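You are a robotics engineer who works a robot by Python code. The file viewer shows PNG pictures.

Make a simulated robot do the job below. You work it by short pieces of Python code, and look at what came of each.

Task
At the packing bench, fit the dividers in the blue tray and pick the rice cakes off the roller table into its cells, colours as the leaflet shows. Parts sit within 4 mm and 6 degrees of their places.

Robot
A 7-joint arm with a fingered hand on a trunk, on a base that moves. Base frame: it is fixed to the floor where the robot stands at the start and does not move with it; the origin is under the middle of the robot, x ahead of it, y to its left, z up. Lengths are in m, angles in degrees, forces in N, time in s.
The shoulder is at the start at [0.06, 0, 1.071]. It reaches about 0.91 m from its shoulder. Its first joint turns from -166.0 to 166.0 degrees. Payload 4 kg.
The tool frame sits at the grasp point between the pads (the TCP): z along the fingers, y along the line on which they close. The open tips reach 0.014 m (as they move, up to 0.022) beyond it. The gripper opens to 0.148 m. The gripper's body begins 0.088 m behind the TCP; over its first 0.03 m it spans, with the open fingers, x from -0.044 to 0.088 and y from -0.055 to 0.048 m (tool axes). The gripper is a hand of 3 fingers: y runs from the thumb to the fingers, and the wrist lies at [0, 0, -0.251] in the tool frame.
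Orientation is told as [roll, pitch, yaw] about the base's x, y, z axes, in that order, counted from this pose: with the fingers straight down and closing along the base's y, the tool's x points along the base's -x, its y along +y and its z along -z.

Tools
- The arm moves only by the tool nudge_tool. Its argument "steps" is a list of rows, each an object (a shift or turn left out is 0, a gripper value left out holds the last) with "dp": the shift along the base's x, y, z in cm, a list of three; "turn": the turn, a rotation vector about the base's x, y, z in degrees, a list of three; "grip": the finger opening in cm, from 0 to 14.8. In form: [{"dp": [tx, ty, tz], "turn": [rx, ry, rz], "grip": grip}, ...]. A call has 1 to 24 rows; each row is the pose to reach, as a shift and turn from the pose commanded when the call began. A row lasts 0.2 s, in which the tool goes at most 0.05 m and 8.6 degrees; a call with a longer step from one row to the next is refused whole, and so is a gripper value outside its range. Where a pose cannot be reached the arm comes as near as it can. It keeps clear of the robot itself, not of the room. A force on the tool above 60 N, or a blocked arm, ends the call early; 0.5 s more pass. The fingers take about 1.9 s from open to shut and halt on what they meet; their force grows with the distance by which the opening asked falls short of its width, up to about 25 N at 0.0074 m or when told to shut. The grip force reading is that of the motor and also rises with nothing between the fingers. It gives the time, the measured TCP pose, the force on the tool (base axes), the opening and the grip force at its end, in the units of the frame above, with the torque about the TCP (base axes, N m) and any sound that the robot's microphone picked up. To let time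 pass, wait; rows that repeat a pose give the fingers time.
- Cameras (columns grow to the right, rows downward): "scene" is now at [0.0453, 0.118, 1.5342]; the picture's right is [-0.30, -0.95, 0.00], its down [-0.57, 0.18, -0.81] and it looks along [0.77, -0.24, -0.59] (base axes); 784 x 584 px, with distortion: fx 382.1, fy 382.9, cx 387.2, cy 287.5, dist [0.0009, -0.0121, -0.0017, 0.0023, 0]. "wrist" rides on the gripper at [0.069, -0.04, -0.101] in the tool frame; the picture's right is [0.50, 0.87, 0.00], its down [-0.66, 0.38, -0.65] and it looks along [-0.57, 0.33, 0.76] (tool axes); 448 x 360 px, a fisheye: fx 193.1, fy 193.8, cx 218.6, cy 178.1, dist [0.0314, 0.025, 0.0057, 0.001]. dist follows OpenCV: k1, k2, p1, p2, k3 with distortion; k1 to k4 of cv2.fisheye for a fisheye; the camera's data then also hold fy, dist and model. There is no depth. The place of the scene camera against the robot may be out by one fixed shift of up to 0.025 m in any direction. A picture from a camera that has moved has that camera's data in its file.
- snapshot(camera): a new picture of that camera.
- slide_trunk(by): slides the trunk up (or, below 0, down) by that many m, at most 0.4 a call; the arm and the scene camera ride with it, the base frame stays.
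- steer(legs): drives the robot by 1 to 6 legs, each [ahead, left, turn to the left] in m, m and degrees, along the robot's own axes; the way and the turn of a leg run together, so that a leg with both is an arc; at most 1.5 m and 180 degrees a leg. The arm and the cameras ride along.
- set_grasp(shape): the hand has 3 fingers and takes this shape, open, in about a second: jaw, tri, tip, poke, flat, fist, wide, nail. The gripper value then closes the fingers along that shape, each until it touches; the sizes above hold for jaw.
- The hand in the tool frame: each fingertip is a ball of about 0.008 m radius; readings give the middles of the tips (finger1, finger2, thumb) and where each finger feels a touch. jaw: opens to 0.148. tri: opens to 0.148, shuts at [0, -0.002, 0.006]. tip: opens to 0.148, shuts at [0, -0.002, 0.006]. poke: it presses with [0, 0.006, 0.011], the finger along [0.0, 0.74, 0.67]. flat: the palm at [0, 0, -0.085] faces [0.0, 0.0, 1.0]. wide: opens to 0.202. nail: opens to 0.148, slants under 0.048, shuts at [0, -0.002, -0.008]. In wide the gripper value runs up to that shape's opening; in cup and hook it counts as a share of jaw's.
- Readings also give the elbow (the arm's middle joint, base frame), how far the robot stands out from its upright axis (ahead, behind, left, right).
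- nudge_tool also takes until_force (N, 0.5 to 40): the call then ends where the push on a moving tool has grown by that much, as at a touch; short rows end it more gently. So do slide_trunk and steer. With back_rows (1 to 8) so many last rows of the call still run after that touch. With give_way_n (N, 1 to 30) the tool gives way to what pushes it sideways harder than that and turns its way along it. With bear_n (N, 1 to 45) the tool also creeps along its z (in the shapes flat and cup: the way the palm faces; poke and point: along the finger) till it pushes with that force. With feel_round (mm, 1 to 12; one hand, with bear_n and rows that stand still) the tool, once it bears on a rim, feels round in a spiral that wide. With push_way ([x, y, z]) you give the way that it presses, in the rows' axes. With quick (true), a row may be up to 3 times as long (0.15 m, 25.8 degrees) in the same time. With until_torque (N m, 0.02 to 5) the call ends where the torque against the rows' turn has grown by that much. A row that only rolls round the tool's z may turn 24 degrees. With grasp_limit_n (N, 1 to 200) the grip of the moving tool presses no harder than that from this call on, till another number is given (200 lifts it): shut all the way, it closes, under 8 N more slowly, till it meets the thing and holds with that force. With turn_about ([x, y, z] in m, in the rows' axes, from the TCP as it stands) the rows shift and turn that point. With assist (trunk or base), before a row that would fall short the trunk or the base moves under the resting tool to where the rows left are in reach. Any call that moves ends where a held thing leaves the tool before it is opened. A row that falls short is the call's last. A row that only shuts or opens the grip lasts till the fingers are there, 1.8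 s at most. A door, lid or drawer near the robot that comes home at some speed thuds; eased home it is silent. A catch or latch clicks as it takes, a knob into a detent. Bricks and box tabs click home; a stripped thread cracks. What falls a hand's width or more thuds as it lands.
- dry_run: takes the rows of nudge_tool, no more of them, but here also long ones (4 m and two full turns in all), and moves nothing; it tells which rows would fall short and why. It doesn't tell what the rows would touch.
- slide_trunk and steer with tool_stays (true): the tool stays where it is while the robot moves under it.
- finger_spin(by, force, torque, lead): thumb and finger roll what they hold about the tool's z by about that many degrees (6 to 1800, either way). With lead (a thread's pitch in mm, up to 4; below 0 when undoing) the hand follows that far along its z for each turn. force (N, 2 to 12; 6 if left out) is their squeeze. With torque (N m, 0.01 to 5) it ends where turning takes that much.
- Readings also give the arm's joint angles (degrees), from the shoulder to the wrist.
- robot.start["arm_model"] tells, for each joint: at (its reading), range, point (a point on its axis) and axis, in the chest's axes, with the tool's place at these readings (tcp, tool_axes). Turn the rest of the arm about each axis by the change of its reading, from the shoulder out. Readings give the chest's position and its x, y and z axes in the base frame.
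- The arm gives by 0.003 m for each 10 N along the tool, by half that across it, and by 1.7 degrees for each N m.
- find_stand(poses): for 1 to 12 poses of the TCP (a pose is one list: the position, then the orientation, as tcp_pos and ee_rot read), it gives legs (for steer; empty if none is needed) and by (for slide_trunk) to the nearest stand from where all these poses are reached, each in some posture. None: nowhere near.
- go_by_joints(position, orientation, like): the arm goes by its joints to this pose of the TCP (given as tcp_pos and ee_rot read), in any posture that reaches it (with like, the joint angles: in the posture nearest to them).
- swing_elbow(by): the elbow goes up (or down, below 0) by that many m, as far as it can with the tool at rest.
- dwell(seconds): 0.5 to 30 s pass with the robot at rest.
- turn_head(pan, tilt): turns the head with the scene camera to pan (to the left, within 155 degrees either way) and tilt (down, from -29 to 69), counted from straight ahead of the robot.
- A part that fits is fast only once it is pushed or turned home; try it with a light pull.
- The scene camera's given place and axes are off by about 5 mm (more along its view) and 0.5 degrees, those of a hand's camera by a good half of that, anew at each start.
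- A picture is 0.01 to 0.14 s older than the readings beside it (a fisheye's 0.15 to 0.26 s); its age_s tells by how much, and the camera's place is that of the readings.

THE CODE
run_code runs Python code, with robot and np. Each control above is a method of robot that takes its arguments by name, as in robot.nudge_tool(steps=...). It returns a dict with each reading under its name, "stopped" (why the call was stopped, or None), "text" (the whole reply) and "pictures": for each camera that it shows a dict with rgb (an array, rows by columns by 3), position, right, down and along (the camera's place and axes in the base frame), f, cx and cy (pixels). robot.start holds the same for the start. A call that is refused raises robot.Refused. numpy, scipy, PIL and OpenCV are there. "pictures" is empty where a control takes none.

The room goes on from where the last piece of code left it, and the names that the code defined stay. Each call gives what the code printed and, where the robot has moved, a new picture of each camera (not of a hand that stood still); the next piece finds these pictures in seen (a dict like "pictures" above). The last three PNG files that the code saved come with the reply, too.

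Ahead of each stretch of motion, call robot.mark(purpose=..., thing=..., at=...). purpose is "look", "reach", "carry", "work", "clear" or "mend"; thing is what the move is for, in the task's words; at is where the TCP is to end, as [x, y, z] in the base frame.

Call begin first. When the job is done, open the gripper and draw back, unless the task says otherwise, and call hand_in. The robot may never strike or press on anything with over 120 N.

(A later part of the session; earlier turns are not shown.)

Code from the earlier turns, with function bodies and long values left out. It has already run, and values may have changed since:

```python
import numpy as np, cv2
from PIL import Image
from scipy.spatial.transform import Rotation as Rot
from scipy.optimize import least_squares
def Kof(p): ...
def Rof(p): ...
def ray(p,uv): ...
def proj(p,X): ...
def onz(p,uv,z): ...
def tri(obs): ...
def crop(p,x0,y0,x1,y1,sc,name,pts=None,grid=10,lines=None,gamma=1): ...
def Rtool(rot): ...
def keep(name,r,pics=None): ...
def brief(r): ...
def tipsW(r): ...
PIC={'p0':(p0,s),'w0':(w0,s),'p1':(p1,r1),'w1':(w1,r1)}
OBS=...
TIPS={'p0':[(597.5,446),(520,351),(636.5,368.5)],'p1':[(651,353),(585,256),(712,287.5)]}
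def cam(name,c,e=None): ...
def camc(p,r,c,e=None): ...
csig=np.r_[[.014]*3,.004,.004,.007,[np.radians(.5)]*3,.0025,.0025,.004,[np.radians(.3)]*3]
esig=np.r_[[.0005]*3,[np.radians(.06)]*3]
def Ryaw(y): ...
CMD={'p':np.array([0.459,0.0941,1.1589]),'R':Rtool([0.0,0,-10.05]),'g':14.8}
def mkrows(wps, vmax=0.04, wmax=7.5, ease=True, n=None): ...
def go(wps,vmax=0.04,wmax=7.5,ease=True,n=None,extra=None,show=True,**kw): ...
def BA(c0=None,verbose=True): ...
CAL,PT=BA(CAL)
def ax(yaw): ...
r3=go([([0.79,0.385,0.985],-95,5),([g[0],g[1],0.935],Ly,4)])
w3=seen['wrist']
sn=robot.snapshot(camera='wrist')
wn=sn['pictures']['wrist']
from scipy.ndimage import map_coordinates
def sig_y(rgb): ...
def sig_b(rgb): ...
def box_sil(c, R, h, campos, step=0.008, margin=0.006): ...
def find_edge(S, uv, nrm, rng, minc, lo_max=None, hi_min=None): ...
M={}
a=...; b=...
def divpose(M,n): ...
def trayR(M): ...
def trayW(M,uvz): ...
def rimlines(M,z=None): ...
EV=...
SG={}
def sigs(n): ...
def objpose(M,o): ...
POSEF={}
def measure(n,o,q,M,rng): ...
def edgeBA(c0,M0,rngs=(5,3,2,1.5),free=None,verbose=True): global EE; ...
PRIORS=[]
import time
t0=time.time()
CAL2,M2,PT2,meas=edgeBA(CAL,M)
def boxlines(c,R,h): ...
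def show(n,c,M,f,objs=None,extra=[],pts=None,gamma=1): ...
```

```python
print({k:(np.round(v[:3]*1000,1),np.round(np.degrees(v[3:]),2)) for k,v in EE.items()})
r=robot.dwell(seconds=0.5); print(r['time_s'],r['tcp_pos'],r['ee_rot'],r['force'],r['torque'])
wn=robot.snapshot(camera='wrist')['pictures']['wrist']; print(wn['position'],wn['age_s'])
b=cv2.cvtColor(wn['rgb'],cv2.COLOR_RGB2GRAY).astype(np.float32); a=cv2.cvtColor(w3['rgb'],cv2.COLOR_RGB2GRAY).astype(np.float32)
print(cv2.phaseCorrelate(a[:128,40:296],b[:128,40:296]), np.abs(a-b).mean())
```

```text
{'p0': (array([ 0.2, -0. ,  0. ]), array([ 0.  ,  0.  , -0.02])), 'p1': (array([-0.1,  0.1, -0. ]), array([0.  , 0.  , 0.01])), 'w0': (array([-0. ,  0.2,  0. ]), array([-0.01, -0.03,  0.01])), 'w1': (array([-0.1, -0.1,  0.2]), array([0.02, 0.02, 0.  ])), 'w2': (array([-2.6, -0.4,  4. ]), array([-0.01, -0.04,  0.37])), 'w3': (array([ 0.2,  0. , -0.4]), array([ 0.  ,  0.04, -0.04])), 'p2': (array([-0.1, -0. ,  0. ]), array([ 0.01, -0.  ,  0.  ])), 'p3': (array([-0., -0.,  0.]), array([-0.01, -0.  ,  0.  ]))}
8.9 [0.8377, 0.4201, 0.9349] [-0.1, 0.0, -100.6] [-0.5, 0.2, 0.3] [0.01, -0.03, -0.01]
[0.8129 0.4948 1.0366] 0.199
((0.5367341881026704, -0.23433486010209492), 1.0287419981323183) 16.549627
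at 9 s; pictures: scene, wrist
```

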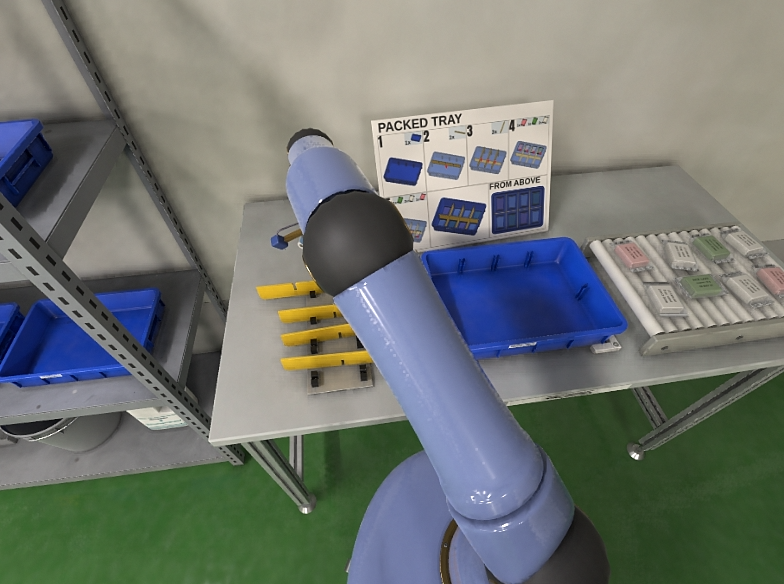

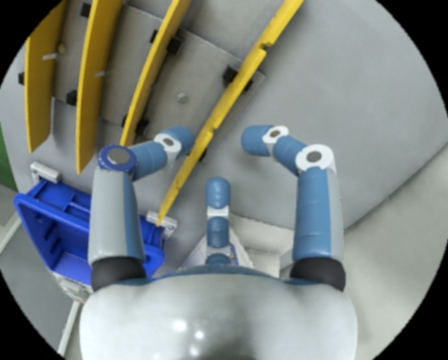

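```python
r3b=r; PIC['w3']=(wn,r3b); SG.pop('w3'); w3=wn
import inspect
LOOSE={'w2':8,'p0':2,'w0':2}
def edgeBA(c0,M0,rngs=(2,1.5),free=None,verbose=True,fixcal=False,views=None):
    global EE,BIAS
    M=dict(M0); keys=free or list(M); c=c0.copy()
    ev={n:EV[n] for n in (views or EV)}; obs={} if views else OBS
    pn=list(dict.fromkeys(list(ev)+list(obs)))
    names=sorted({k for o in obs.values() for k in o if sum(k in oo for oo in obs.values())>1 and not(k[0] in 'Ld')})
    X=np.array([tri([(cam(n,c),obs[n][k]) for n in obs if k in obs[n]])[0] for k in names]).reshape(-1,3); E=np.array([EE.get(n,np.zeros(6)) for n in pn]); bias=BIAS.copy()
    es=np.array([esig*LOOSE.get(n,1) for n in pn])
    for rng in rngs:
        meas={}
        for n in ev:
            for o in ev[n]:
                m=measure(n,o,cam(n,c,E[pn.index(n)]),M,rng)
                if m: meas[n,o]=[np.array(x) for x in zip(*m)]
        def unpack(v):
            i=15; E=v[i:i+6*len(pn)].reshape(-1,6); i+=6*len(pn); X=v[i:i+3*len(names)].reshape(-1,3); i+=3*len(names)
            MM=dict(M); MM.update(zip(keys,v[i:i+len(keys)])); return v[:15],E,X,MM,v[-4:]
        def parts(v,det=False):
            c,E,X,MM,bias=unpack(v)
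            pr=[(c-c0)/csig*1000 if fixcal else c/csig,(E/es).ravel(),(bias-BIAS)*1000 if fixcal else bias/.3,[MM[k]/np.radians(1) for k in keys if k in('Ll','d1l','d2l','d3l')],[(MM['tz']-MM['tzl']-.012)/.002]]+[np.atleast_1d(f(MM)) for f in PRIORS]; D={}; out=[]
            for i,n in enumerate(pn):
                q=cam(n,c,E[i])
                ks=[k for k in obs.get(n,{}) if k in names]
                if ks:
                    d=proj(q,X[[names.index(k) for k in ks]])-np.array([obs[n][k] for k in ks]); out.append(d.ravel()/.6); D[n]=dict(zip(ks,np.round(d,1).tolist()))
                if n in TIPS and n[0]=='p' and not views:
                    ii=[j for j in range(3) if TIPS[n][j] is not None]
                    d=proj(q,tipsW(PIC[n][1])[ii])-np.array([TIPS[n][j] for j in ii]); out.append(d.ravel()/3); D[n,'tips']=np.round(d,1).tolist()
                for o in ev.get(n,[]):
                    if (n,o) not in meas: continue
                    V,UV,NR=meas[n,o]; cc,R,h=objpose(MM,o)
                    d=((proj(q,cc+(V*h)@R.T)-UV)*NR).sum(1)+bias[(n[0]=='w')*2+(o=='tray')]; out.append(d/.5); D[n,o]=(len(d),round(float(np.median(d)),2),round(float(np.median(np.abs(d))),2))
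            return D if det else (np.concatenate(pr),np.concatenate(out))
        v=np.r_[c,E.ravel(),X.ravel(),[M[k] for k in keys],bias]
        for it in range(6):
            a,b=parts(v); w=1/np.sqrt(1+(b/1.2)**2); f0=np.r_[a,b*w]; J=np.zeros((len(f0),len(v)))
            for j in range(len(v)):
                u=v.copy(); u[j]+=1e-6; a2,b2=parts(u); J[:,j]=(np.r_[a2,b2*w]-f0)/1e-6
            H=J.T@J+np.eye(len(v))*1e-3; dv=-np.linalg.solve(H,J.T@f0); v=v+dv
            if np.abs(dv[:-4]).max()<3e-5: break
        c,E,X,M,bias=unpack(v)
    EE.update(zip(pn,E)); 
    if not fixcal: BIAS=bias
    if verbose:
        sd=np.sqrt(np.diag(np.linalg.inv(H)))
        if not fixcal: print('scene shift',c[:3],c[3:6],np.degrees(c[6:9]),'wrist',c[9:12],np.degrees(c[12:15]),'sd',sd[9:12],'bias',bias)
        print({n:(d if not isinstance(d,dict) else {k:x for k,x in d.items() if np.abs(x).max()>.7}) for n,d in parts(v,True).items()})
        print({k:(np.round(e[:3]*1000,1).tolist(),np.round(np.degrees(e[3:]),2).tolist()) for k,e in zip(pn,E)})
        o=len(v)-4-len(keys)
        print({k:(round(float(np.degrees(M[k])),2) if k[-1] in'alp' and k!='tzl' else round(float(M[k]),4),round(float(sd[o+i])*1000,1)) for i,k in enumerate(keys)})
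    return c,M,dict(zip(names,X)),meas
BIAS=np.zeros(4); t0=time.time()
CAL2,M2,PT2,meas=edgeBA(CAL2,M2); print(time.time()-t0)
```

```text
scene shift [0.0103 0.0093 0.0043] [-0.0028  0.0006  0.0087] [ 0.5083 -0.0436 -0.109 ] wrist [-0.001   0.0013 -0.0013] [ 0.2096 -0.1535 -0.0818] sd [0.0013 0.0014 0.0019] bias [ 0.0897  0.0947 -0.1315 -0.0795]
{'p0': {'green': [-0.0, 1.4]}, ('p0', 'tips'): [[0.6, -1.0], [2.0, 1.0], [-0.4, 1.4]], ('p0', 'L'): (101, 0.0, 0.08), ('p0', 'd1'): (64, 0.0, 0.08), ('p0', 'd2'): (55, -0.03, 0.07), ('p0', 'd3'): (62, -0.0, 0.11), ('p0', 'tray'): (72, -0.02, 0.05), 'p1': {'pink': [-0.0, 1.5]}, ('p1', 'tips'): [[1.5, -0.8], [3.1, -0.2], [-0.4, 0.3]], ('p1', 'L'): (103, -0.0, 0.07), ('p1', 'd1'): (70, 0.02, 0.07), ('p1', 'd2'): (68, -0.02, 0.11), ('p1', 'd3'): (68, -0.02, 0.07), ('p1', 'tray'): (47, 0.04, 0.08), 'w0': {'pink': [-0.3, 0.8], 'lfBR': [0.3, -1.6]}, ('w0', 'tray'): (10, -0.06, 0.11), 'w1': {'scFL': [1.0, 0.7]}, ('w1', 'L'): (102, 0.1, 0.13), ('w1', 'd1'): (52, -0.11, 0.13), ('w1', 'd2'): (59, -0.08, 0.14), ('w1', 'd3'): (70, 0.01, 0.12), ('w1', 'tray'): (50, 0.05, 0.1), 'w2': {}, ('w2', 'L'): (73, -0.06, 0.1), ('w2', 'd1'): (45, 0.01, 0.07), ('w2', 'd2'): (55, 0.04, 0.09), ('w2', 'd3'): (56, -0.04, 0.08), ('w2', 'tray'): (79, -0.03, 0.1), 'w3': {'scFL': [-0.1, -0.8]}, ('w3', 'L'): (85, -0.07, 0.09), ('w3', 'd1'): (21, 0.04, 0.08), ('w3', 'd2'): (30, 0.02, 0.07), ('w3', 'd3'): (21, 0.0, 0.1), 'p2': {}, ('p2', 'tips'): [[3.3, -1.2], [-0.2, -1.4]], 'p3': {}}
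{'p0': ([0.6, -0.5, 0.0], [-0.01, -0.02, -0.01]), 'p1': ([-0.1, 0.2, 0.0], [0.0, 0.01, 0.0]), 'w0': ([-0.0, 0.5, -0.1], [-0.05, -0.06, 0.03]), 'w1': ([-0.1, -0.1, 0.2], [0.03, 0.01, -0.01]), 'w2': ([-2.6, -3.5, 4.3], [-0.19, -0.38, 0.35]), 'w3': ([0.1, -0.1, -0.2], [-0.0, 0.0, -0.01]), 'p2': ([-0.1, 0.0, 0.0], [0.01, -0.0, 0.0]), 'p3': ([-0.0, -0.0, -0.0], [-0.0, 0.0, -0.0])}
{'Lx': (0.8319, 1.1), 'Ly': (0.4213, 1.2), 'La': (79.83, 2.7), 'Ll': (0.15, 4.6), 'd1x': (0.6507, 1.1), 'd1y': (0.4451, 1.3), 'd1a': (77.82, 2.8), 'd1l': (0.24, 5.9), 'd2x': (0.7116, 1.1), 'd2y': (0.4359, 1.2), 'd2a': (82.97, 2.8), 'd2l': (-0.05, 5.4), 'd3x': (0.7636, 1.1), 'd3y': (0.4338, 1.2), 'd3a': (79.87, 2.9), 'd3l': (-0.06, 4.8), 'LL': (0.313, 1.0), 'CL': (0.2183, 0.7), 'H': (0.0376, 0.6), 'T': (0.0043, 0.2), 'z0': (0.8538, 2.0), 'tx': (0.6737, 0.8), 'ty': (0.0751, 0.8), 'ta': (79.86, 2.7), 'tU': (0.1737, 0.6), 'tV': (0.1264, 0.6), 'tz': (0.9145, 2.1), 'tzl': (0.9025, 2.9)}
21.676490783691406
at 9 s; pictures: none, as the robot has not moved
```

```python
CAL,M=CAL2,M2
MOUNT=np.array([0.0693,-0.04,-0.101])
RCT=np.mean([Rof(PIC[n][0])@Rtool(PIC[n][1]['ee_rot']) for n in('w0','w1','w2','w3')],0); u_,_,v_=np.linalg.svd(RCT); RCT=u_@v_
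def toolfrom(w):
    R=Rof(w).T@RCT; return w['position']-R@MOUNT,R
def rpy(R): return Rot.from_matrix(R@np.diag([-1,1,-1.])).as_euler('xyz',degrees=True)
print(toolfrom(w3)[0],rpy(toolfrom(w3)[1]))
r=go([([0.8345,0.4212,0.915],-100.0),([0.8345,0.4212,0.8835],-100.0)],vmax=0.018,extra=[{'grip':0},{'grip':0}])
```

```text
[0.8394 0.4194 0.9355] [  -0.0886    0.0014 -100.5169]
time_s: 11.9
tcp_pos: [0.8339, 0.4201, 0.885]
ee_rot: [-0.1, 0.0, -100.0]
force: [-0.6, -0.2, 1.1]
mean force: [-0.29, 0.32, 0.08]
torque: [0.02, 0.02, 0.02]
width: 0.0047
grip_force: 24.9
shape: jaw
fingertips: [[0.0064, 0.0053, 0.0061], [-0.0087, 0.0044, 0.0049], [0.0, -0.0113, 0.0061]]
touch: [[0.0035, 0.001, 0.0061], [-0.0052, 0.0003, 0.0046], [-0.0001, -0.0056, 0.0076]]
joint angles: [-34.9, 50.3, -26.5, 73.6, 23.1, 61.4, 5.6]
elbow: [0.5333, 0.4287, 1.2623]
joints allow a turn about the tool's z of: [180.0, -220.0]
trunk travel left (down, up): [-0.506, 0.084]
robot x, y, heading: [0.2159, 0.338, -10.1]
stands out: [0.644, 0.347, 0.326, 0.324]
chest position: [0.2147, 0.337, 1.0707]
chest axes: [[0.9845, -0.1756, -0.0001], [0.1756, 0.9845, -0.0001], [0.0001, 0.0001, 1.0]]
head pan, tilt: [-8.1, 49.9]
cmd [0.8345 0.4212 0.8835] err mm [-0.6 -1.1  1.5]
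at 12 s; pictures: scene, wrist
```

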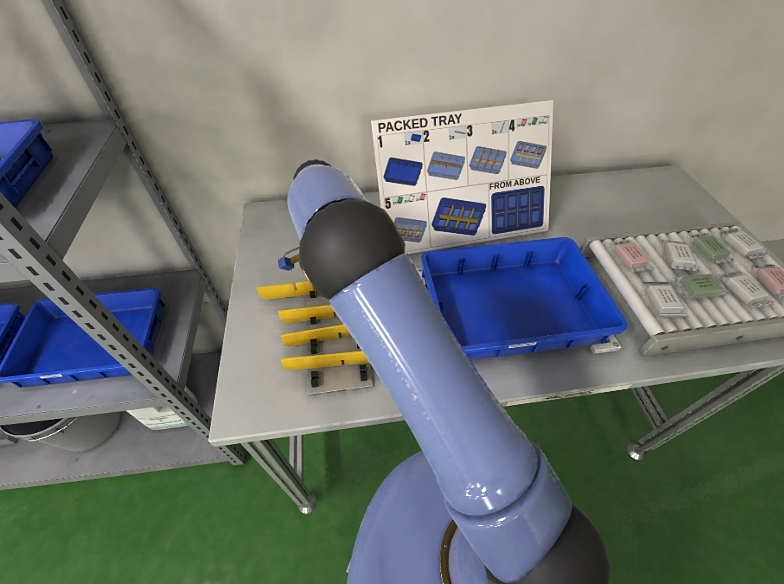

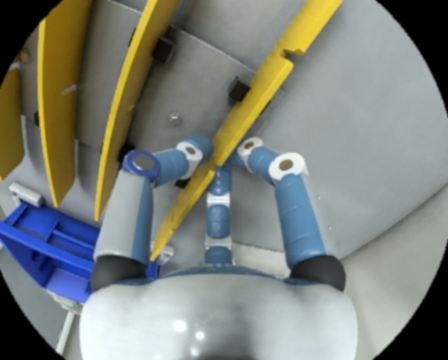

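```python
r4=r; w4=seen['wrist']; PIC['w4']=(w4,r4); EV['w4']=['L','d1','d2','d3']
print(toolfrom(w4)[0],rpy(toolfrom(w4)[1]))
show('w4',CAL,M,(10,0,360,290,4,'a.png'),pts=tipsW(r4),objs=['L','d1','d2','d3','tray'])
```

```text
[0.8347 0.4199 0.8826] [   0.0083   -0.0162 -100.043 ]
at 12 s; pictures: a.png
```

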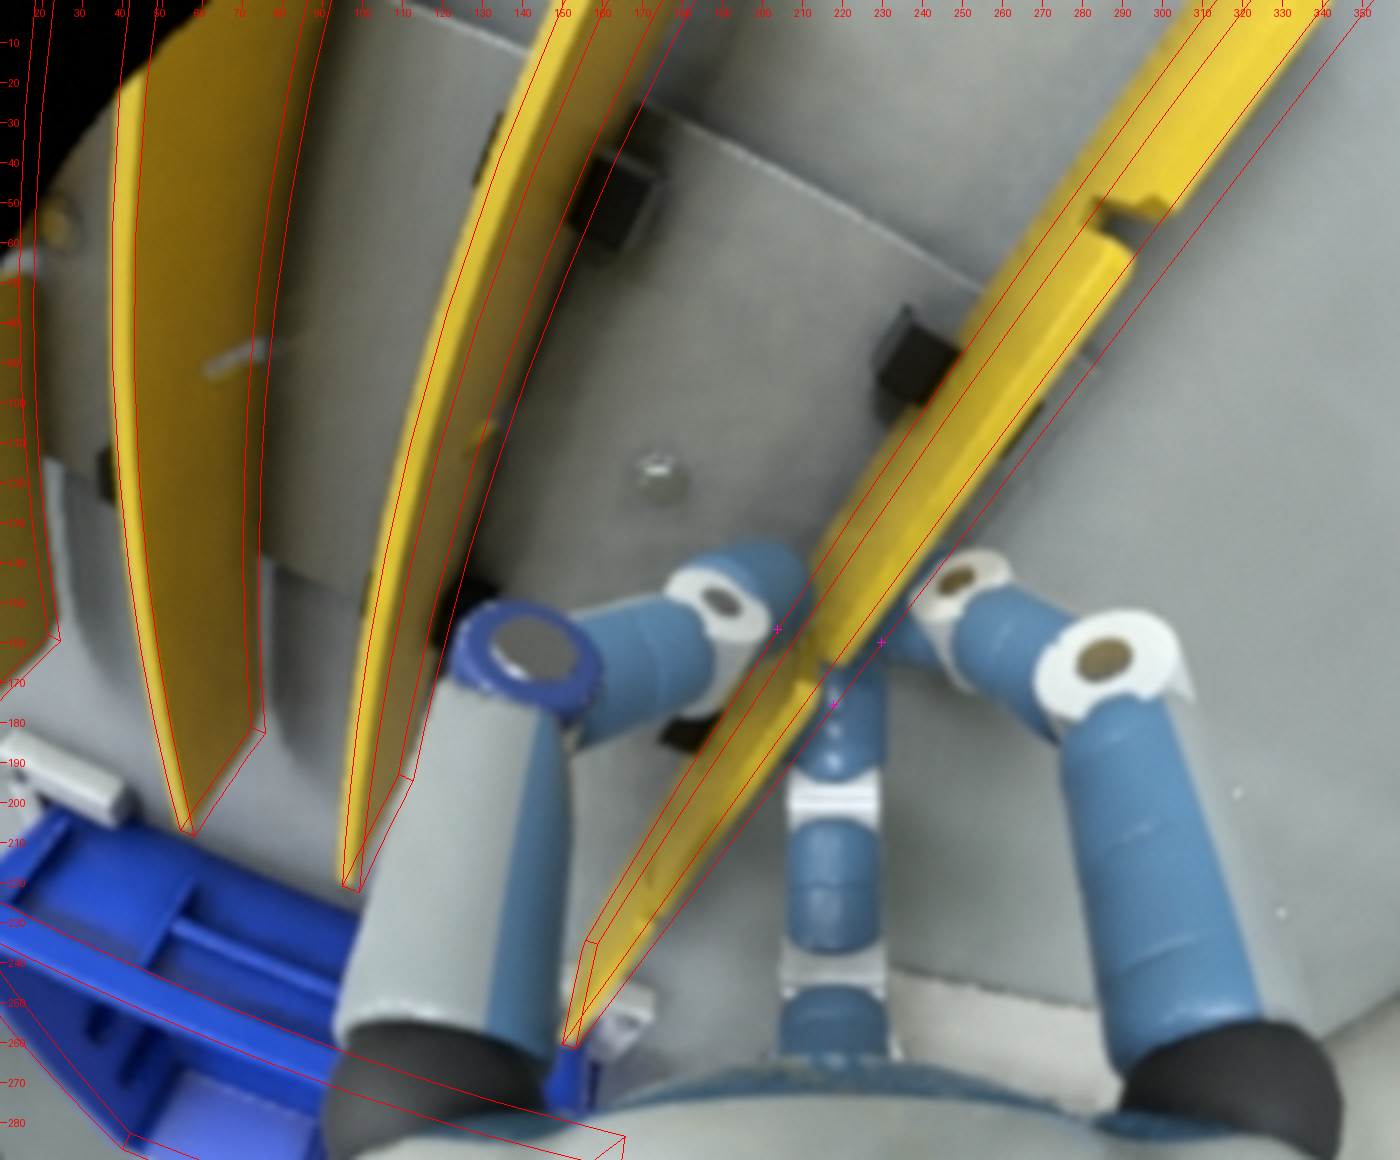

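```python
robot.mark(purpose='carry',thing='long divider',at=[0.677,0.075,0.882])
T=np.array([M['tx'],M['ty']]); tyaw=np.degrees(M['ta'])-180
ex,ey=ax(tyaw)
g=T+0.004*ey[:2]
rows,p,R,gg=mkrows([([0.8345,0.4212,0.955],-100.0),([0.82,0.40,0.98],-100.0),([g[0]+.012,g[1]+.03,0.98],tyaw),([g[0],g[1],0.958],tyaw)],vmax=0.035)
rows=[{'dp':[0,0,0.6],'turn':[0,0,0]}]+rows+[rows[-1]]
print(len(rows))
r=robot.nudge_tool(steps=rows); CMD.update(p=p,R=R); print(r['text'])
```

```text
17
time_s: 15.8
tcp_pos: [0.6774, 0.073, 0.9589]
ee_rot: [-0.1, 0.0, -100.0]
force: [0.3, 0.0, -0.3]
torque: [-0.01, -0.01, 0.01]
width: 0.0047
grip_force: 25.8
shape: jaw
fingertips: [[0.0054, 0.0026, 0.0034], [-0.0055, 0.003, 0.0037], [-0.0007, -0.0053, 0.0033]]
touch: [-, -, [0.0, -0.0047, 0.0051]]
joint angles: [-3.8, 30.8, -34.8, 96.0, 19.8, 59.5, -37.5]
elbow: [0.4676, 0.2857, 1.3411]
joints allow a turn about the tool's z of: [240.0, -150.0]
trunk travel left (down, up): [-0.506, 0.084]
robot x, y, heading: [0.2159, 0.338, -10.1]
stands out: [0.557, 0.347, 0.326, 0.324]
chest position: [0.2145, 0.3368, 1.0712]
chest axes: [[0.9845, -0.1756, -0.0001], [0.1756, 0.9845, 0.0], [0.0001, 0.0, 1.0]]
head pan, tilt: [-8.1, 50.0]
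at 16 s; pictures: scene, wrist
```

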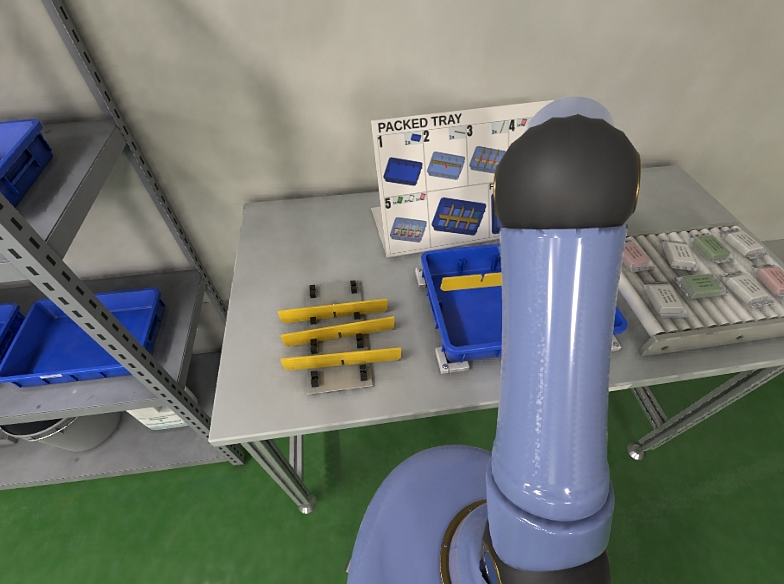

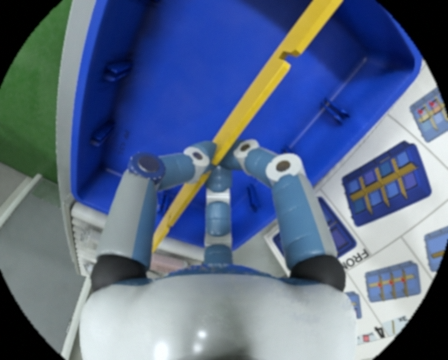

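```python
r5=r; w5=seen['wrist']; p5=seen['scene']; PIC['w5']=(w5,r5); PIC['p5']=(p5,r5)
print(toolfrom(w5)[0],rpy(toolfrom(w5)[1]))
crop(w4,140,110,300,270,5,'x.png'); crop(w5,140,110,300,270,5,'y.png')
im=Image.new('RGB',(1600,800)); im.paste(Image.open('x.png'),(0,0)); im.paste(Image.open('y.png'),(800,0)); im.save('a.png')
show('w5',CAL,M,(50,0,448,290,3.5,'b.png'),objs=['tray'])
show('p5',CAL,M,(410,235,520,365,8,'c.png'),objs=['tray'])
```

```text
[0.6785 0.074  0.9581] [  -0.0861   -0.0438 -100.0328]
at 16 s; pictures: a.png, b.png, c.png
```

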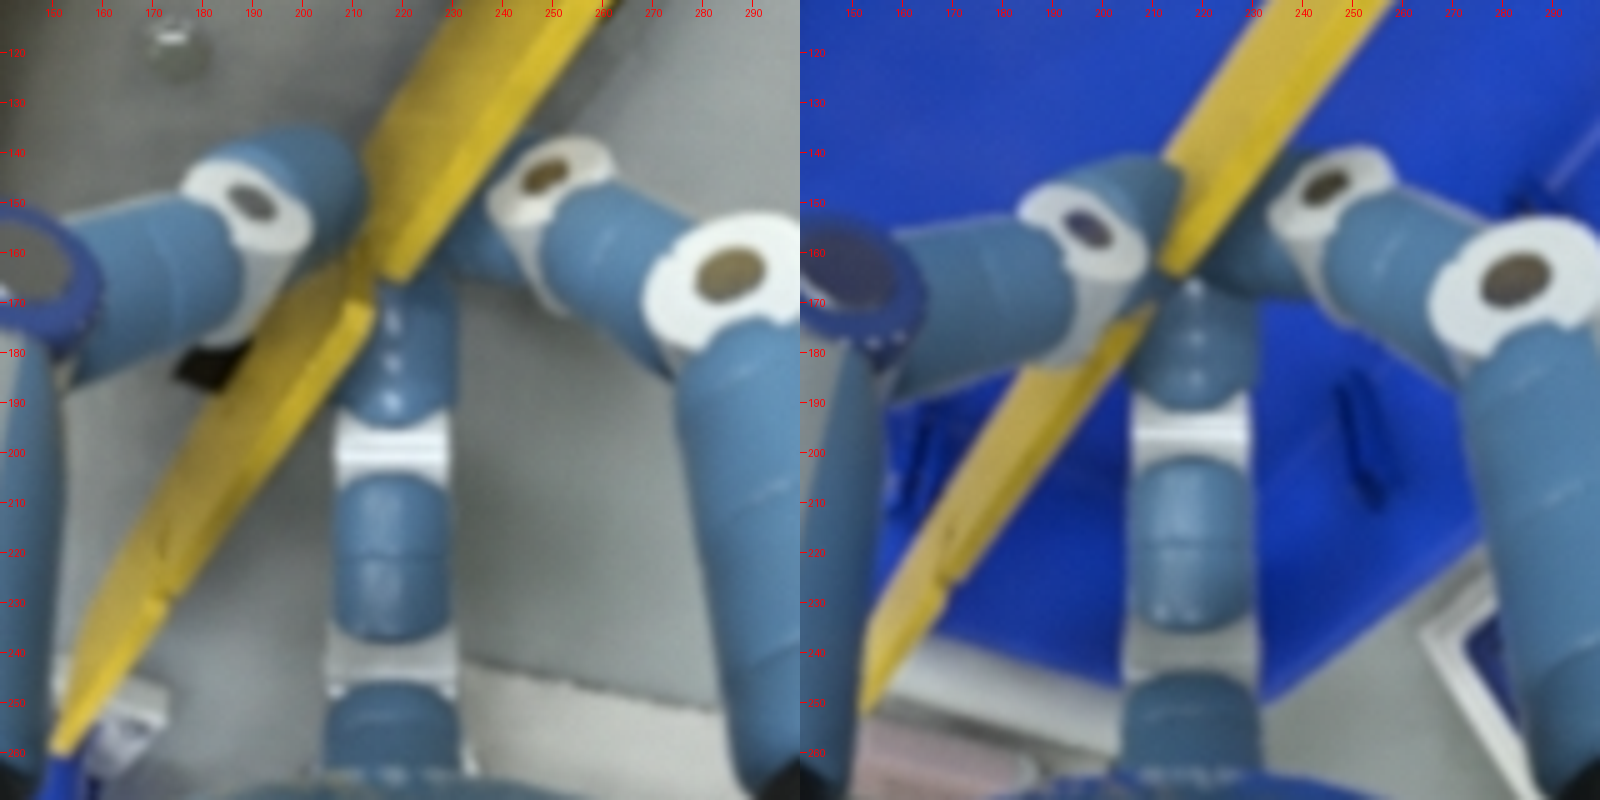

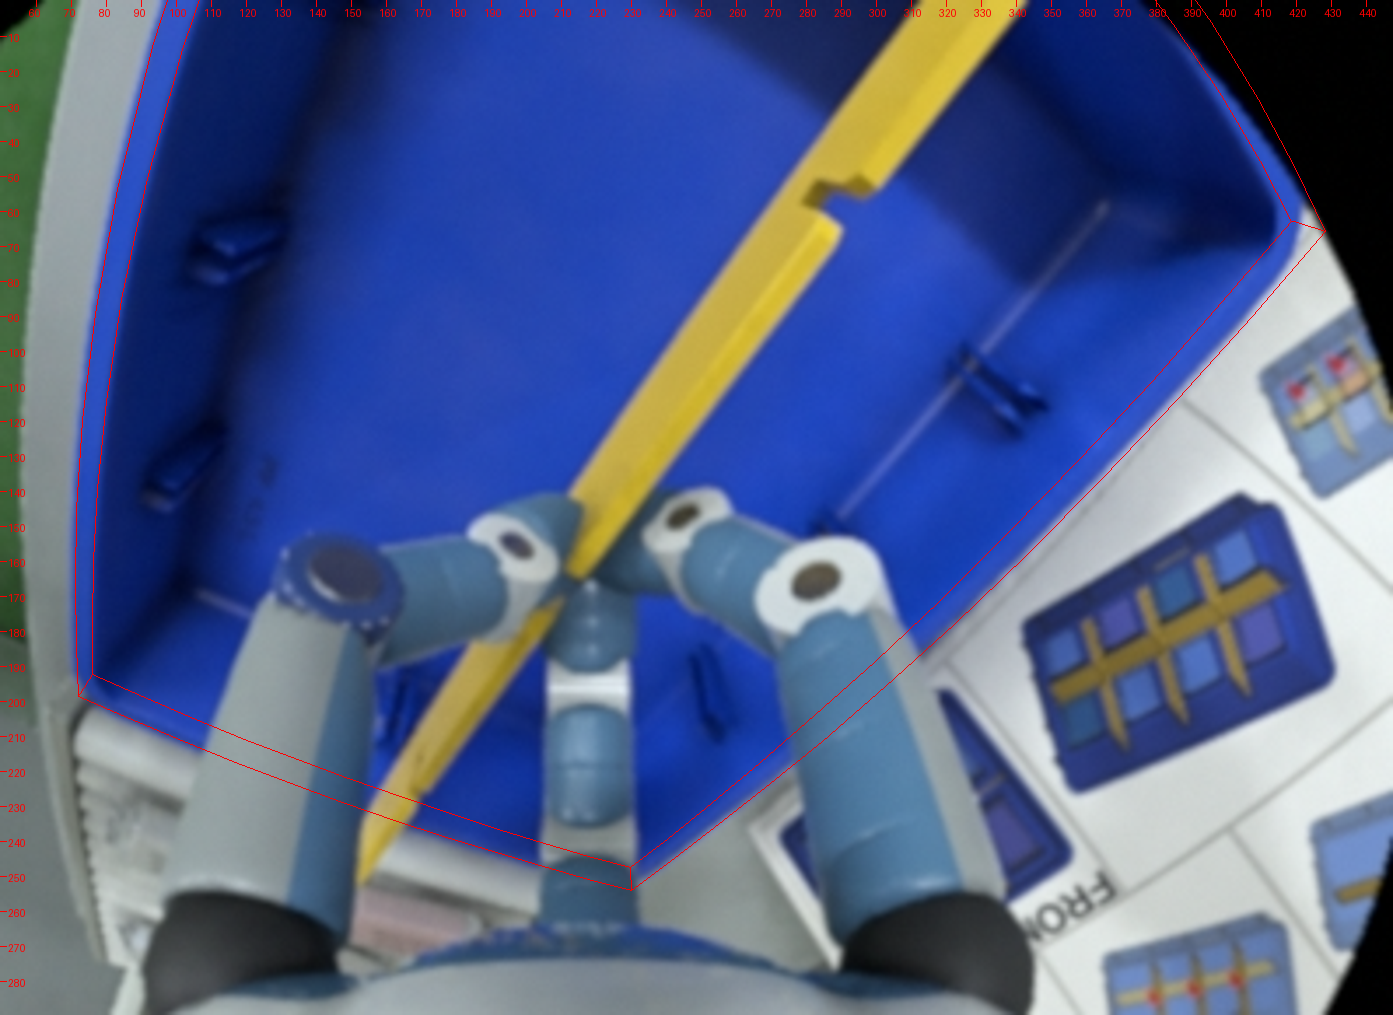

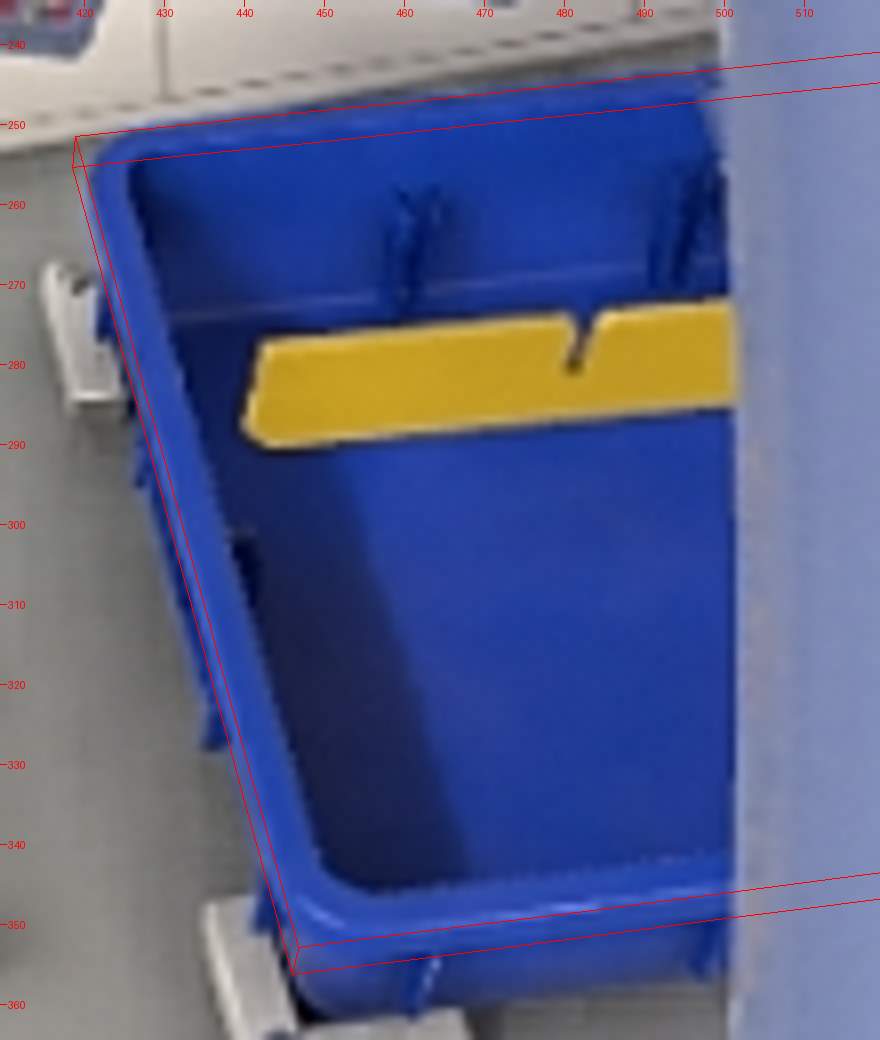

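```python
def measure(n,o,q,M,rng):
    c,R,h=objpose(M,o); sil=box_sil(c,R,h,q['position'],margin=0.025 if o=='tray' else 0.007,step=0.01 if o=='tray' else .005)
    cl=R.T@(q['position']-c); out=[]
    for v,a in sil:
        if o=='tray':
            b=1-a
            if v[b]*cl[b]-h[b]>0.08*cl[2]: continue
        X=c+R@(v*h); uv,uv2=proj(q,[X,X+R[:,a]*.002]); t=uv2-uv
        if np.linalg.norm(t)<.15: continue
        t/=np.linalg.norm(t); nr=np.array([-t[1],t[0]])
        vi=v.copy(); vi[[i for i in range(3) if i!=a]]=0
        if (proj(q,c+R@(vi*h))[0]-uv)@nr>0: nr=-nr
        if q['model']=='fisheye' and np.hypot(uv[0]-q['cx'],uv[1]-q['cy'])>222: continue
        if o=='tray': e=find_edge(sigs(n)[1],uv,nr,rng,60,lo_max=25,hi_min=95)
        else: e=find_edge(sigs(n)[0],uv,nr,rng,45,lo_max=35,hi_min=60)
        if e is not None:
            k=uv+nr*(e+2.5); px=q['rgb'][int(round(np.clip(k[1],0,q['rgb'].shape[0]-1))),int(round(np.clip(k[0],0,q['rgb'].shape[1]-1)))].astype(float)
            trayblue=px[2]>1.65*px[1] and px[2]>45
            if o=='tray':
                if px[0]-px[2]>45: e=None
            elif not trayblue and (px.mean()<55 or px[2]-px[0]>22): e=None
        if e is not None: out.append((v,uv+e*nr,nr))
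    return out
def mkheld(tag,long):
    def f(M):
        R=Rot.from_euler('ZYX',[M[tag+'a'],M[tag+'p'],M[tag+'l']]).as_matrix()
        return np.array([M[tag+'x'],M[tag+'y'],M[tag+'z']]),R,np.array([M['LL' if long else 'CL'],M['T'],M['H']])/2
    POSEF[tag]=f; return [tag+k for k in 'xyzapl']
hk=mkheld('H5',True)
Mh=dict(M); Mh.update(H5x=0.676,H5y=0.0755,H5z=0.9475,H5a=np.radians(80),H5p=0.,H5l=np.radians(-7))
EV['w5']=['H5','tray']; EV['p5']=['H5','tray']
_,Mh,_,ms=edgeBA(CAL,Mh,rngs=(6,4,2,1.5),free=hk,fixcal=True,views=['w5','p5'])
show('w5',CAL,Mh,(50,0,448,290,3.5,'b.png')); show('p5',CAL,Mh,(410,235,520,365,8,'c.png'))
```

```text
{('w5', 'H5'): (67, 0.06, 0.11), ('w5', 'tray'): (47, -0.03, 0.15), ('p5', 'H5'): (48, -0.05, 0.06), ('p5', 'tray'): (15, 0.01, 0.05)}
{'w5': ([1.1, 0.2, 0.0], [-0.05, -0.1, -0.06]), 'p5': ([-0.1, 0.0, -0.1], [0.01, -0.0, -0.0])}
{'H5x': (0.6741, 0.5), 'H5y': (0.076, 1.1), 'H5z': (0.9453, 1.2), 'H5a': (79.5, 3.6), 'H5p': (-1.39, 9.4), 'H5l': (-4.83, 3.9)}
at 16 s; pictures: b.png, c.png
```

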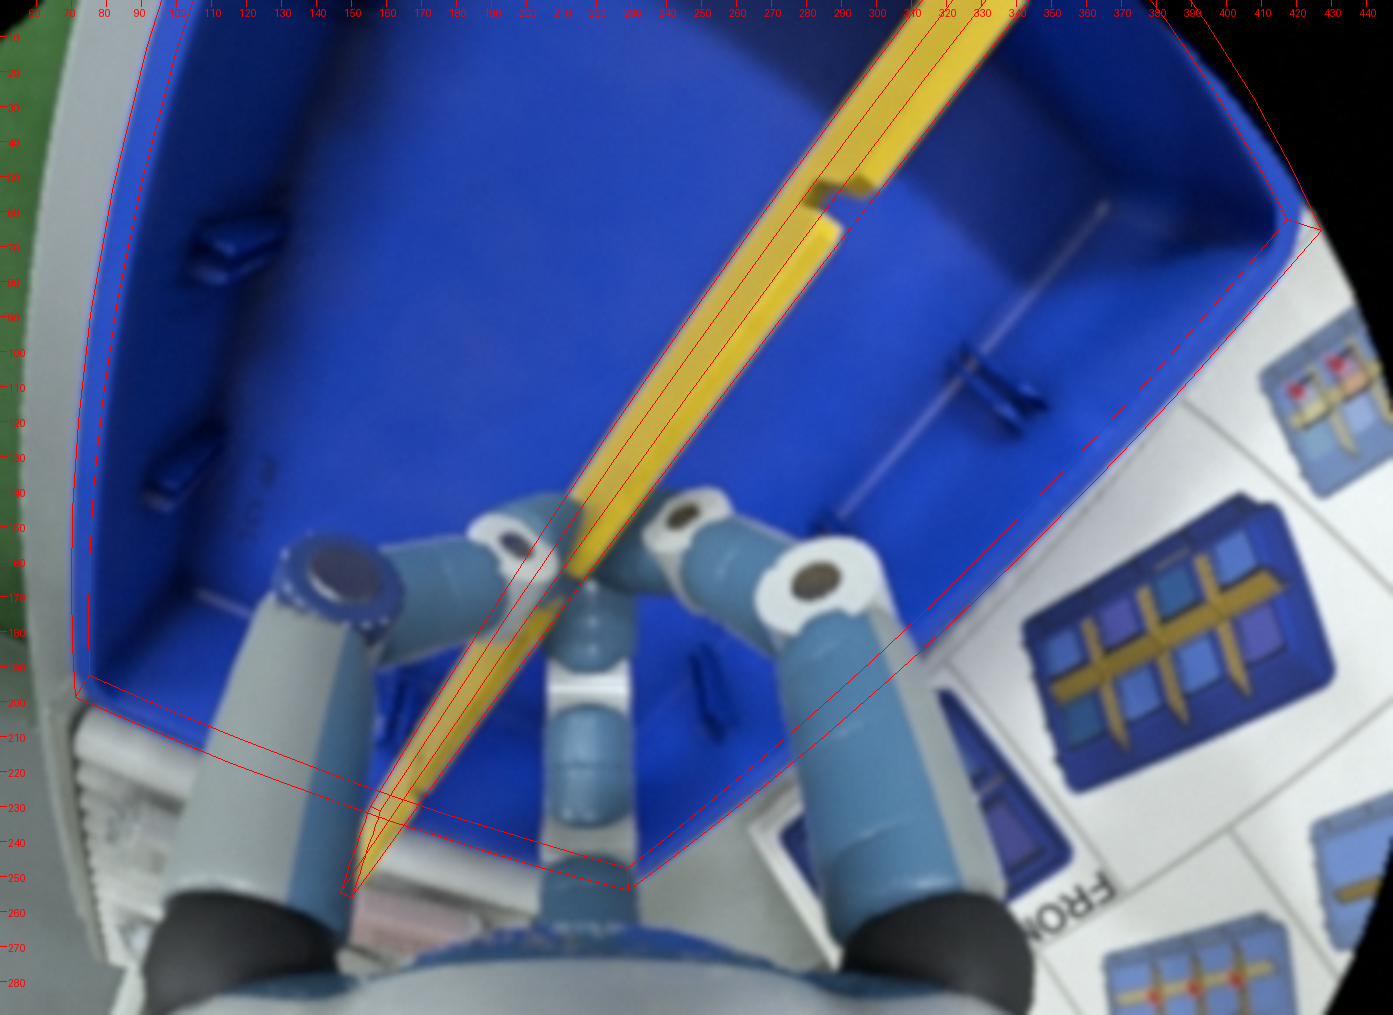

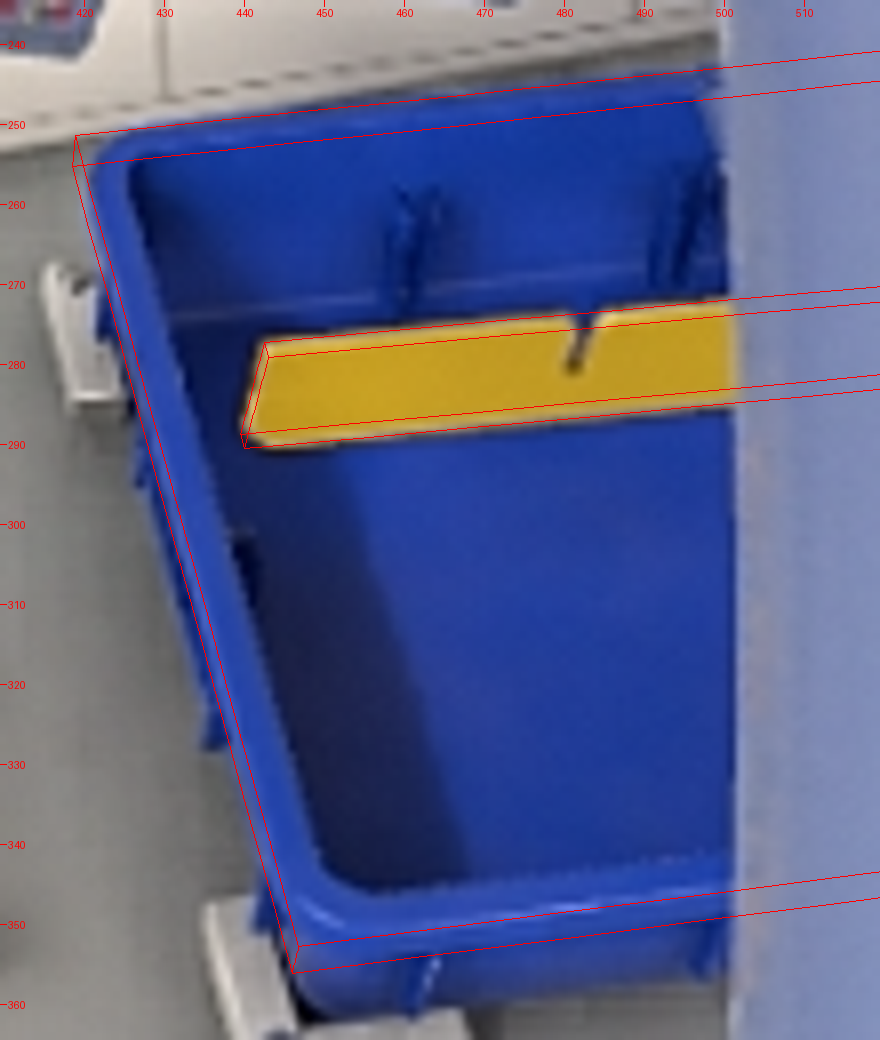

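```python
EV['w4']=['d2','d3']
EE['w4']=np.zeros(6)
t0=time.time()
CAL3,M3,PT3,meas=edgeBA(CAL,Mh,rngs=(2,1.5)); print(time.time()-t0)
def guides(M,pitch=.0792,U=.157,V=.110,z0=.851,z1=.889,dep=.006):
    L=[]
    for u in(-pitch,0,pitch):
        for sg in(-1,1): L.append(trayW(M,[[u,sg*V,z0],[u,sg*(V-dep),z0],[u,sg*(V-dep),z1],[u,sg*V,z1]]))
    for sg in(-1,1): L.append(trayW(M,[[sg*U,0,z0],[sg*(U-dep),0,z0],[sg*(U-dep),0,z1],[sg*U,0,z1]]))
    t=np.linspace(-1,1,20)
    L+=[trayW(M,np.c_[t*U,0*t+sg*V,0*t+z0]) for sg in(-1,1)]+[trayW(M,np.c_[0*t+sg*U,t*V,0*t+z0]) for sg in(-1,1)]
    return L
show('w5',CAL3,M3,(70,20,390,250,4.5,'a.png'),objs=[],extra=guides(M3),gamma=.6)
show('w2',CAL3,M3,(100,50,290,240,6,'b.png'),objs=[],extra=guides(M3),gamma=.6)
show('p0',CAL3,M3,(240,305,420,410,8,'c.png'),objs=[],extra=guides(M3),gamma=.6)
```

```text
scene shift [0.0087 0.0101 0.0054] [-0.0028  0.0004  0.009 ] [ 0.5351 -0.0511 -0.1155] wrist [-0.0002  0.0014 -0.0022] [ 0.1291 -0.1773 -0.0869] sd [0.0009 0.0013 0.0017] bias [ 0.1112  0.107  -0.1193 -0.063 ]
{'p0': {'green': [-0.0, 1.3]}, ('p0', 'tips'): [[-0.2, -1.8], [1.6, 0.6], [-1.2, 0.9]], ('p0', 'L'): (121, 0.01, 0.08), ('p0', 'd1'): (77, -0.0, 0.09), ('p0', 'd2'): (66, -0.02, 0.08), ('p0', 'd3'): (73, -0.01, 0.1), ('p0', 'tray'): (72, -0.03, 0.05), 'p1': {'pink': [-0.0, 1.5]}, ('p1', 'tips'): [[1.0, -1.6], [3.0, -0.5], [-1.1, -0.2]], ('p1', 'L'): (121, 0.01, 0.08), ('p1', 'd1'): (85, 0.02, 0.07), ('p1', 'd2'): (81, -0.02, 0.09), ('p1', 'd3'): (80, -0.04, 0.09), ('p1', 'tray'): (47, 0.04, 0.08), 'w0': {'lfBR': [0.3, -1.6]}, ('w0', 'tray'): (9, -0.06, 0.07), 'w1': {'scFL': [0.9, 0.6]}, ('w1', 'L'): (122, 0.09, 0.13), ('w1', 'd1'): (61, -0.13, 0.13), ('w1', 'd2'): (69, -0.08, 0.13), ('w1', 'd3'): (85, -0.02, 0.12), ('w1', 'tray'):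 (48, 0.04, 0.09), 'w2': {}, ('w2', 'L'): (91, -0.05, 0.1), ('w2', 'd1'): (54, 0.02, 0.08), ('w2', 'd2'): (63, 0.07, 0.09), ('w2', 'd3'): (64, -0.05, 0.1), ('w2', 'tray'): (79, -0.02, 0.09), 'w3': {}, ('w3', 'L'): (100, -0.06, 0.09), ('w3', 'd1'): (26, 0.0, 0.06), ('w3', 'd2'): (35, 0.02, 0.06), ('w3', 'd3'): (26, 0.0, 0.09), ('w4', 'd2'): (28, 0.08, 0.09), ('w4', 'd3'): (36, -0.0, 0.13), ('w5', 'H5'): (67, 0.07, 0.11), ('w5', 'tray'): (47, -0.05, 0.1), ('p5', 'H5'): (48, -0.03, 0.05), ('p5', 'tray'): (15, 0.01, 0.06), 'p2': {}, ('p2', 'tips'): [[3.6, -1.6], [-0.1, -1.8]], 'p3': {}}
{'p0': ([0.6, -0.7, -0.0], [-0.02, -0.02, -0.01]), 'p1': ([-0.0, 0.2, 0.1], [-0.0, 0.01, -0.0]), 'w0': ([-0.0, 0.5, 0.1], [-0.01, -0.07, 0.02]), 'w1': ([-0.0, -0.2, 0.3], [0.05, 0.02, -0.02]), 'w2': ([-3.3, -3.8, 4.0], [-0.15, -0.33, 0.36]), 'w3': ([-0.7, 0.1, -0.8], [-0.01, 0.03, -0.0]), 'w4': ([0.8, -0.3, 0.7], [0.02, -0.01, 0.03]), 'w5': ([0.1, 0.2, -0.3], [-0.05, -0.03, -0.02]), 'p5': ([-0.0, 0.0, -0.1], [0.01, -0.0, 0.0]), 'p2': ([-0.0, 0.0, 0.0], [0.0, -0.0, 0.0]), 'p3': ([0.0, -0.0, -0.0], [-0.0, 0.0, 0.0])}
{'Lx': (0.8316, 0.9), 'Ly': (0.4223, 1.1), 'La': (79.81, 1.8), 'Ll': (0.17, 4.2), 'd1x': (0.6501, 0.9), 'd1y': (0.4462, 1.0), 'd1a': (77.82, 2.0), 'd1l': (0.18, 5.4), 'd2x': (0.7112, 0.9), 'd2y': (0.437, 1.0), 'd2a': (82.99, 1.9), 'd2l': (-0.03, 5.0), 'd3x': (0.7632, 0.9), 'd3y': (0.4349, 1.0), 'd3a': (79.82, 1.9), 'd3l': (-0.11, 4.4), 'LL': (0.3136, 0.9), 'CL': (0.2186, 0.6), 'H': (0.0375, 0.5), 'T': (0.0044, 0.2), 'z0': (0.8536, 1.9), 'tx': (0.6729, 0.7), 'ty': (0.0756, 0.6), 'ta': (79.84, 1.8), 'tU': (0.1738, 0.5), 'tV': (0.1264, 0.5), 'tz': (0.9147, 1.9), 'tzl': (0.9027, 2.8), 'H5x': (0.6737, 0.9), 'H5y': (0.0761, 1.4), 'H5z': (0.9448, 2.2), 'H5a': (79.47, 4.2), 'H5p': (-1.38,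 9.7), 'H5l': (-4.68, 6.2)}
25.01262879371643
at 16 s; pictures: a.png, b.png, c.png
```

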